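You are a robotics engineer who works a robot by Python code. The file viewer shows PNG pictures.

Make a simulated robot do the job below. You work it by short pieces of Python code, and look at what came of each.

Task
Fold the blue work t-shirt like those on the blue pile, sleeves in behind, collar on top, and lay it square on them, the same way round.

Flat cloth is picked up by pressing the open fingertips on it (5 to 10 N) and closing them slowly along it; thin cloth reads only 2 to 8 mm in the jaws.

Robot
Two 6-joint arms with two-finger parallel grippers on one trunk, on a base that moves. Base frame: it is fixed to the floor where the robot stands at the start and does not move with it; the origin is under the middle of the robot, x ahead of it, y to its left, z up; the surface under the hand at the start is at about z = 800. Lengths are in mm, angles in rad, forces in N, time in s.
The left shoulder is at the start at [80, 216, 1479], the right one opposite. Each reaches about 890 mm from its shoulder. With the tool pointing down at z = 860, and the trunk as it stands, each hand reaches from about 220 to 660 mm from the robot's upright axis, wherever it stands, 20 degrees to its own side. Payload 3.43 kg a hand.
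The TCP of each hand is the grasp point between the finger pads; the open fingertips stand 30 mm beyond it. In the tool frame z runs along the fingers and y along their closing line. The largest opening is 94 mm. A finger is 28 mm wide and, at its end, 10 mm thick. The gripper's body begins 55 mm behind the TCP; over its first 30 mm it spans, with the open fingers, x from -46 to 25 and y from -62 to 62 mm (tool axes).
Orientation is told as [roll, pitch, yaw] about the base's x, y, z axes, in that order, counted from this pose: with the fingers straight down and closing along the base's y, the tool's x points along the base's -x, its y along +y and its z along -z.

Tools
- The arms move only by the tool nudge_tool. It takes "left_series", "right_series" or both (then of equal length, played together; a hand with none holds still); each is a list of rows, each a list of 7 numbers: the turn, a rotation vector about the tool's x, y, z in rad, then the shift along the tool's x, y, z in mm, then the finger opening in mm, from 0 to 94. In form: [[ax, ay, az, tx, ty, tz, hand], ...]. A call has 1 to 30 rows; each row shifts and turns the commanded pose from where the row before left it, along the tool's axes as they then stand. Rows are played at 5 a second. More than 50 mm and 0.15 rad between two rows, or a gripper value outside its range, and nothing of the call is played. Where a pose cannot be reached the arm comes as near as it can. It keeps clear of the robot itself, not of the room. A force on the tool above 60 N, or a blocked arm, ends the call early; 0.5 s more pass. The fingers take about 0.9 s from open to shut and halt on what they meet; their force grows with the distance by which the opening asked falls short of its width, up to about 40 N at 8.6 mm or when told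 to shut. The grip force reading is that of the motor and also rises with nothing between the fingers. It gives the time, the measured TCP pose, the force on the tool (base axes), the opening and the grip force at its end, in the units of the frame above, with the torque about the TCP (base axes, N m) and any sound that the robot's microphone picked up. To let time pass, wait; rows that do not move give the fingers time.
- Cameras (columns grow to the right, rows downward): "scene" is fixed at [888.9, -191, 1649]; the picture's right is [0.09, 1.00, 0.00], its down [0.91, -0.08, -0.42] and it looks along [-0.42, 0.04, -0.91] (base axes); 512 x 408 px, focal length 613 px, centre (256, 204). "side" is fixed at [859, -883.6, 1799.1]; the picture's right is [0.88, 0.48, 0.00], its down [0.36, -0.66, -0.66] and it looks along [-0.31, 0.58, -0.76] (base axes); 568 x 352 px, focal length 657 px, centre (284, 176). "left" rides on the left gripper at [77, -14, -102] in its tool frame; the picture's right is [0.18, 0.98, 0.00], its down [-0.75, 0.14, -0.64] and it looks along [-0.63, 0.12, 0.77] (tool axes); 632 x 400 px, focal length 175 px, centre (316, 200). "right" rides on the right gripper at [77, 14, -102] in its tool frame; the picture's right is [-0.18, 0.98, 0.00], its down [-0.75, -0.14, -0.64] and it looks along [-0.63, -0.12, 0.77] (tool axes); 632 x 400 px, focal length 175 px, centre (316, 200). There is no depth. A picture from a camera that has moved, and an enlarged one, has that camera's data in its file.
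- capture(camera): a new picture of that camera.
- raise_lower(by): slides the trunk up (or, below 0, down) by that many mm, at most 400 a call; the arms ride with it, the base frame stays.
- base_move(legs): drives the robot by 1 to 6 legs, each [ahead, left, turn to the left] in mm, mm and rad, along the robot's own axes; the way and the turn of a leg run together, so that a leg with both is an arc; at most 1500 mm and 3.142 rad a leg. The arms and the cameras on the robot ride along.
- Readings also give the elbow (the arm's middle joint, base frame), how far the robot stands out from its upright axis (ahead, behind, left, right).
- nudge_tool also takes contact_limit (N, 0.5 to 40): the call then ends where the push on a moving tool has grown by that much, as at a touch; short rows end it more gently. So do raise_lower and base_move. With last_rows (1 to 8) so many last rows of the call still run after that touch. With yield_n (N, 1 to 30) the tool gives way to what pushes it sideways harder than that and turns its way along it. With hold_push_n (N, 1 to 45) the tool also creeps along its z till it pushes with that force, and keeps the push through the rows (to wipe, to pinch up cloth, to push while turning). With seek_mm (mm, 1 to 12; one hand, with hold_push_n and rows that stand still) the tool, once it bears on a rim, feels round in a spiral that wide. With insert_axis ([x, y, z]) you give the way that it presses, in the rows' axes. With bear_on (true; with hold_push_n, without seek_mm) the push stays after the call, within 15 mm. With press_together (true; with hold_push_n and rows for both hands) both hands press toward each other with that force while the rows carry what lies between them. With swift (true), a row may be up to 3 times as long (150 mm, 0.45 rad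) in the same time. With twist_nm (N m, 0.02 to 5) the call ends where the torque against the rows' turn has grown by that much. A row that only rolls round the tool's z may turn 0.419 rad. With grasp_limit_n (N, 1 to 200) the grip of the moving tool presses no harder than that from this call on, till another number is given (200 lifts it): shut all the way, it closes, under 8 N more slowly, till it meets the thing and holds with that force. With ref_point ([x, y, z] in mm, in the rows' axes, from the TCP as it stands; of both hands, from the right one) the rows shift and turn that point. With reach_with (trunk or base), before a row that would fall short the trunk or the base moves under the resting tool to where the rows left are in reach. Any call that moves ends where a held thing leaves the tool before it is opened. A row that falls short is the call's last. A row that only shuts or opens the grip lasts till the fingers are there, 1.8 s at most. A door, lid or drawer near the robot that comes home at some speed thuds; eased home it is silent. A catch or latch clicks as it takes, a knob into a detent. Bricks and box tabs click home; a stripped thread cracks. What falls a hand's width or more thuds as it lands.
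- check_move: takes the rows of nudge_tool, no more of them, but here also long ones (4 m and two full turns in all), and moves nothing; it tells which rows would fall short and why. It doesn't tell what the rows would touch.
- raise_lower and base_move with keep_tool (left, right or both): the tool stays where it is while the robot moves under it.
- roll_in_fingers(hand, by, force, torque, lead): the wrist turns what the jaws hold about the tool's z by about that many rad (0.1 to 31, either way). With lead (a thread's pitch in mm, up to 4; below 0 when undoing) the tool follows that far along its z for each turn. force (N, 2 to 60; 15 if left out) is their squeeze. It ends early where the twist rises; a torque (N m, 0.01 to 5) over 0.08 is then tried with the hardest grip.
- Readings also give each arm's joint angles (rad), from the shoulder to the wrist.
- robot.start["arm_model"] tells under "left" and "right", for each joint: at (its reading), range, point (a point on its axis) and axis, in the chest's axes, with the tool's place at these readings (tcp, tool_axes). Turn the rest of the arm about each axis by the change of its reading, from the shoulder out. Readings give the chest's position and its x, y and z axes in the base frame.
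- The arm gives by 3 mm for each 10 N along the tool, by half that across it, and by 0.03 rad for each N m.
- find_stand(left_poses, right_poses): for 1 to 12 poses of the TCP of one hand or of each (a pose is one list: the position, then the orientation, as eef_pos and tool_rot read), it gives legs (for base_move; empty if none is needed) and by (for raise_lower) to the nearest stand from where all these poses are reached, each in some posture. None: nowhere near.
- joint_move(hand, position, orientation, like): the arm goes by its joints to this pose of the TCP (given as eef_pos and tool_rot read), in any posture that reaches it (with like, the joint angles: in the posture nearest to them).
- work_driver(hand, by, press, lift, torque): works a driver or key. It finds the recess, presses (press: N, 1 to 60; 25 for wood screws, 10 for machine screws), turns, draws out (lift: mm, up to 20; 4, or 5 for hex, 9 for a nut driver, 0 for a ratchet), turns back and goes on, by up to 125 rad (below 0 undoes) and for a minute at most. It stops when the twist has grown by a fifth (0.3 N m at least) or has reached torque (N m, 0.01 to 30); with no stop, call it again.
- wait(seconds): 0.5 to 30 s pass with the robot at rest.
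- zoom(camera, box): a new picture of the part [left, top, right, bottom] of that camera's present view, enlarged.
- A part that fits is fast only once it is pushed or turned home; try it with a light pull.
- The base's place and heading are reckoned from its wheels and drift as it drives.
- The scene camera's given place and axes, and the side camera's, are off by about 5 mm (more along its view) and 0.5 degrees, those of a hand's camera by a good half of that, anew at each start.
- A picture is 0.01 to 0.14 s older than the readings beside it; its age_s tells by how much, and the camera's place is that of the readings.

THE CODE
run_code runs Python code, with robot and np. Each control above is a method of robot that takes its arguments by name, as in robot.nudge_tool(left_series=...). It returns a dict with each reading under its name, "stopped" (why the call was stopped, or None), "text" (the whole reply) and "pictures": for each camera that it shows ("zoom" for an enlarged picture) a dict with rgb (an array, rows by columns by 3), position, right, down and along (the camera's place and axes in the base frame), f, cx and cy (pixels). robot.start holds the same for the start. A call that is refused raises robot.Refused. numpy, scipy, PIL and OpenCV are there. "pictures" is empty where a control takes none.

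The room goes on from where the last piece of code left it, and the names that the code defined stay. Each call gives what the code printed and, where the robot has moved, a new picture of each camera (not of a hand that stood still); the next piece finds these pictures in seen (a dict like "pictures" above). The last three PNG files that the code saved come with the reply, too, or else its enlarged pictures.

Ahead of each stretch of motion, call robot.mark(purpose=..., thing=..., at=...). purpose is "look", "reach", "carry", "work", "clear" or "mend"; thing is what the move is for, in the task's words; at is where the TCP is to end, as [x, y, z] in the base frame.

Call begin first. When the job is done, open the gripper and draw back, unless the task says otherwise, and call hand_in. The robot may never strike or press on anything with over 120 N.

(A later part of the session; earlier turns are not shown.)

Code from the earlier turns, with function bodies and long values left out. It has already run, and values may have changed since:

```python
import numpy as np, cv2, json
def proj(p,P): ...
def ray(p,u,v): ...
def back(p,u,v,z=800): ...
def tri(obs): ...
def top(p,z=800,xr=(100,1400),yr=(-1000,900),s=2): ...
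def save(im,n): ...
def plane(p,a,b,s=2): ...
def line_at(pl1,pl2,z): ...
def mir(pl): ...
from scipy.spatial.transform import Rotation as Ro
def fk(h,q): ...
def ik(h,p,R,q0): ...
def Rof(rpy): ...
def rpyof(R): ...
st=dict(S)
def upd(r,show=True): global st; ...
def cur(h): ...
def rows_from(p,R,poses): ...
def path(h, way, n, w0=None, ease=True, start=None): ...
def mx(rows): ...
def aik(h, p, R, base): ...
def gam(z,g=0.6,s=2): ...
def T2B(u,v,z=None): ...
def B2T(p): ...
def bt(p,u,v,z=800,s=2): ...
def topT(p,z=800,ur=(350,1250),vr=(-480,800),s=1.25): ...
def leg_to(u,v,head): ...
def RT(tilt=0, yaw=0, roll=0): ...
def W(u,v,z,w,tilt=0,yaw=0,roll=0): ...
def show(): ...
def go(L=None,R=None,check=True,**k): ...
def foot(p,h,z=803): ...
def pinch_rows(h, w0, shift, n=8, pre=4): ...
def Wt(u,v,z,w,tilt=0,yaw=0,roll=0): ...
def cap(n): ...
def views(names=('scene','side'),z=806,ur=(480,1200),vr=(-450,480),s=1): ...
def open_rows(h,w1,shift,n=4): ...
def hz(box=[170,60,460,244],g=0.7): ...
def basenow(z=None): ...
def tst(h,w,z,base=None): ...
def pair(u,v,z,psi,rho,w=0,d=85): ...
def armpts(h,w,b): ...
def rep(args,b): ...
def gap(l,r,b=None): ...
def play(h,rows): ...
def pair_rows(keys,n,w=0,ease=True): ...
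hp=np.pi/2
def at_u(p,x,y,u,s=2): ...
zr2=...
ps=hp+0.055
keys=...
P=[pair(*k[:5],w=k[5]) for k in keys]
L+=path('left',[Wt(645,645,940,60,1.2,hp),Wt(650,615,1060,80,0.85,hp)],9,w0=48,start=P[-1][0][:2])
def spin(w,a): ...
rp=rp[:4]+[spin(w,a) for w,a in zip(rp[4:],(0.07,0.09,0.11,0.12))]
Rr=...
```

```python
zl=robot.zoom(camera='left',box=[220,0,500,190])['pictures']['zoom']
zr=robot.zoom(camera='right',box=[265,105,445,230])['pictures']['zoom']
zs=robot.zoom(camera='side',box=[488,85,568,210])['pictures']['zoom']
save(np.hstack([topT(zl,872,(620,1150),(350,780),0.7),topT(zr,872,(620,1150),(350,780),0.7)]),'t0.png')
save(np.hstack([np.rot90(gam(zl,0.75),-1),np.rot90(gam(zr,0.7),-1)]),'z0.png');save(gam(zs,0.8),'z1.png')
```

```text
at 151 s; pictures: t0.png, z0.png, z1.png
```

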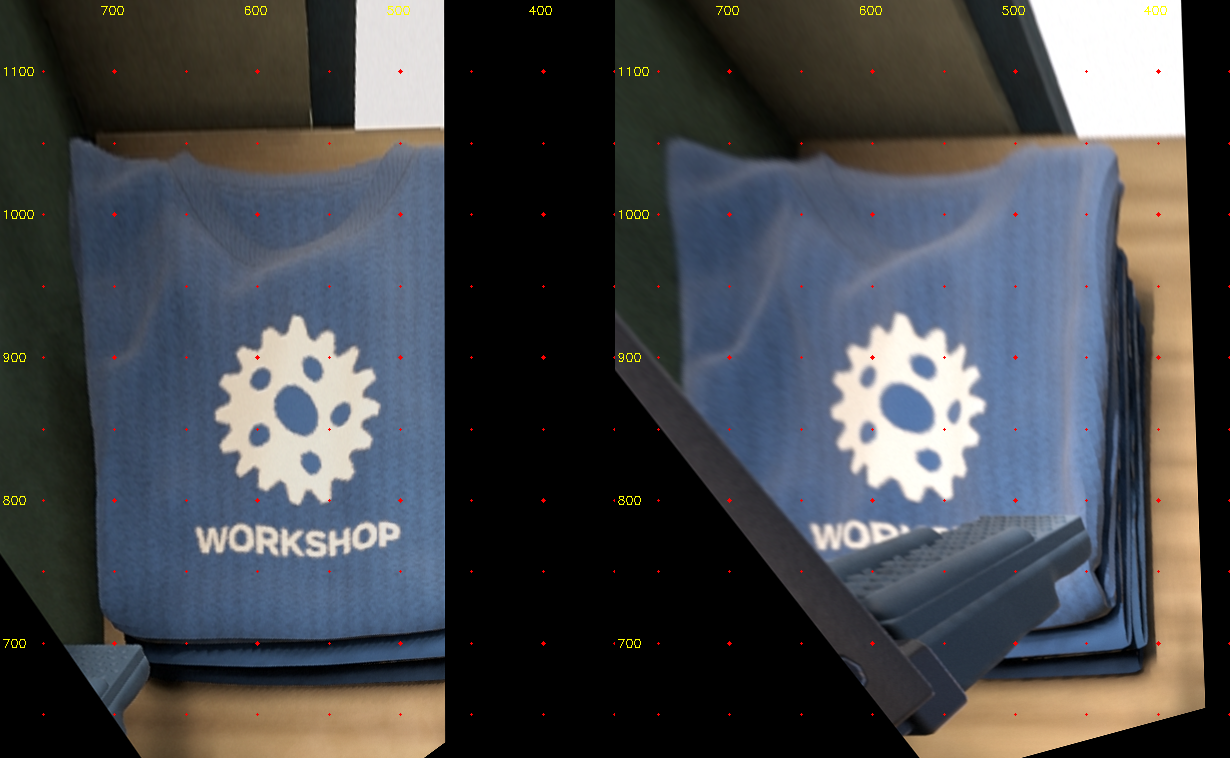

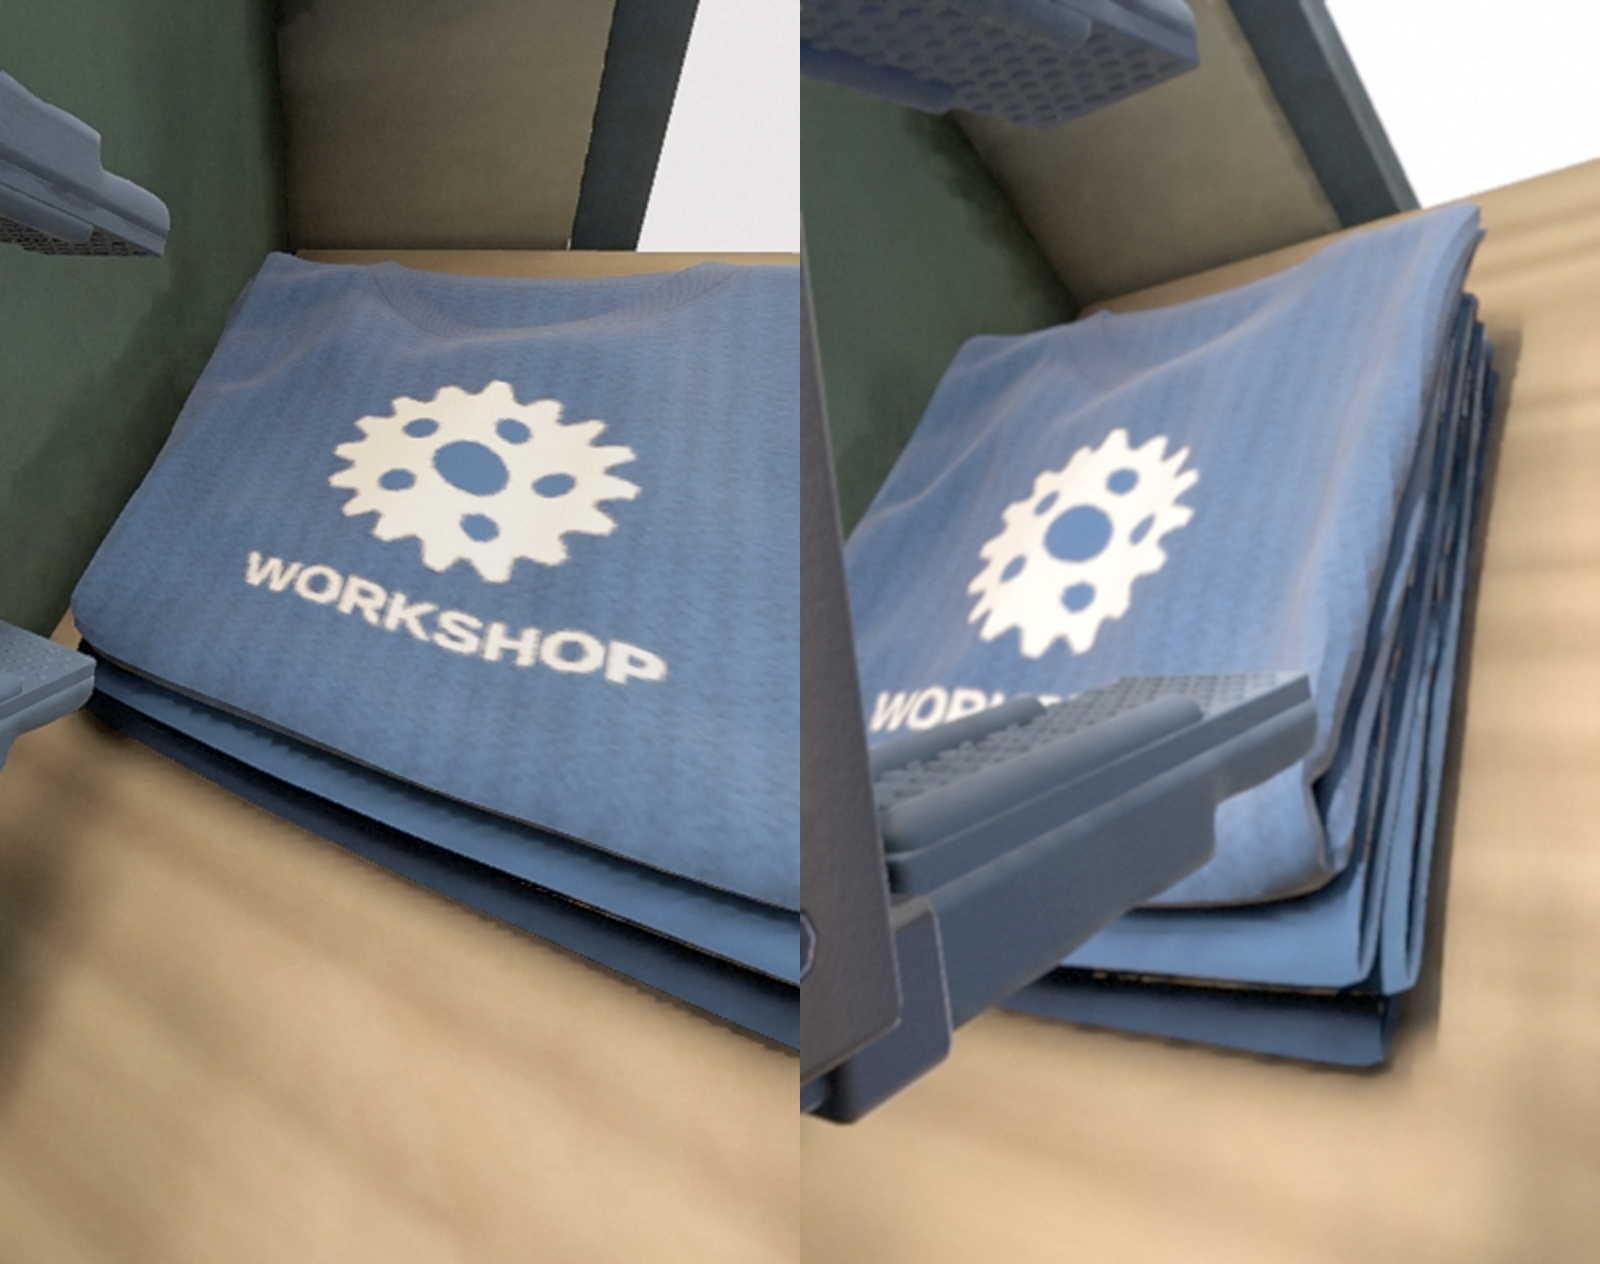

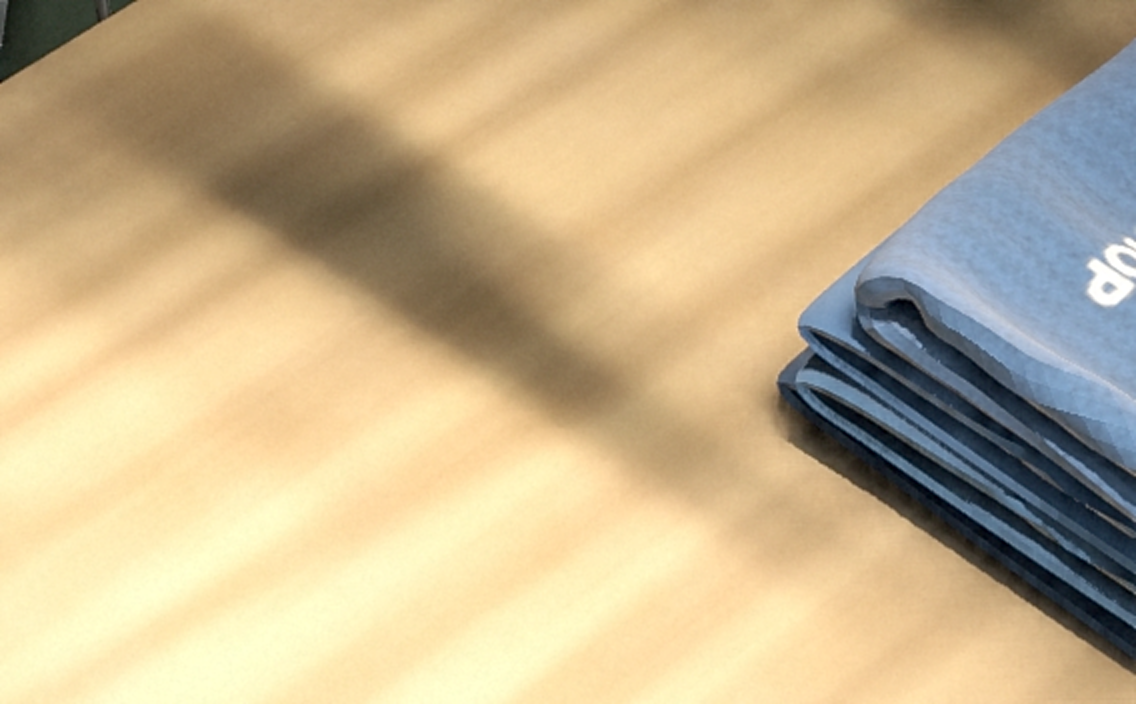

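```python
def o(p,x,y): return (p,y/2,(799-x)/2)
for n,(a,b) in dict(far_left=((272,254),(165,338)),collar_left=((388,262),(305,311)),collar_right=((715,262),(545,243)),logo=((471,467),(277,533)),logo_top=((498,381),(320,430)),hole_r=((555,485),(341,528)),hole_l=((397,479),(213,567)),hole_b=((480,527),(279,597)),W=((247,553),(78,692))).items():
    X,e=tri([o(zl,*a),o(zr,*b)]);print(n,B2T(X).round(),e)
print('far right',B2T(back(zr,208/2,(799-678)/2,880)).round())
t0=st['time'];r=upd(robot.wait(seconds=2),False)
zl2=robot.zoom(camera='left',box=[220,0,500,190])['pictures']['zoom']
d=cv2.GaussianBlur(zl2['rgb'].astype('f4'),(0,0),2)-cv2.GaussianBlur(zl['rgb'].astype('f4'),(0,0),2);print('change',np.abs(d).mean(),np.abs(d).max())
```

```text
far_left [1026.  720.  887.] [array([-0.7, -0.1]), array([ 0.7, -0.2])]
collar_left [1078.  661.  850.] [array([0.1, 0. ]), array([-0.2,  0. ])]
collar_right [1059.  499.  864.] [array([1.7, 0.6]), array([-1.7,  0.4])]
logo [859. 572. 875.] [array([-0.7, -0.1]), array([ 0.7, -0.1])]
logo_top [921. 573. 878.] [array([-0.2, -0. ]), array([ 0.2, -0. ])]
hole_r [860. 541. 873.] [array([-1. , -0.2]), array([ 1.1, -0.1])]
hole_l [842. 598. 876.] [array([-0.9, -0.2]), array([ 1. , -0.1])]
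hole_b [830. 563. 869.] [array([-0.7, -0.1]), array([ 0.7, -0.1])]
W [782. 646. 871.] [array([-1.9, -0.5]), array([2.2, 0. ])]
far right [1026.  425.  880.]
change 11.471163 28.724487
at 153 s; pictures: scene, side, 275_zoom.png
```

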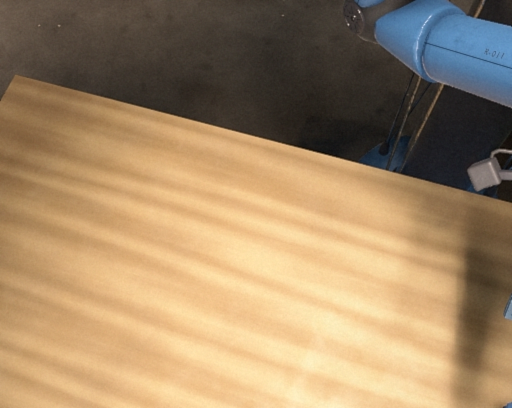

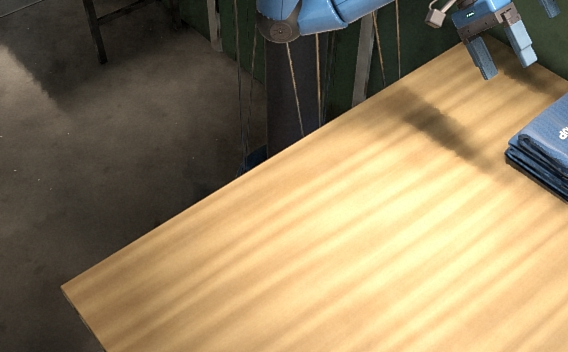

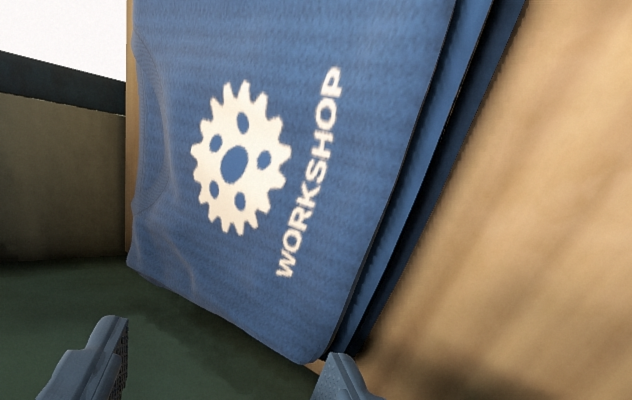

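Request:
hand_in()

```text
Handed in.
```

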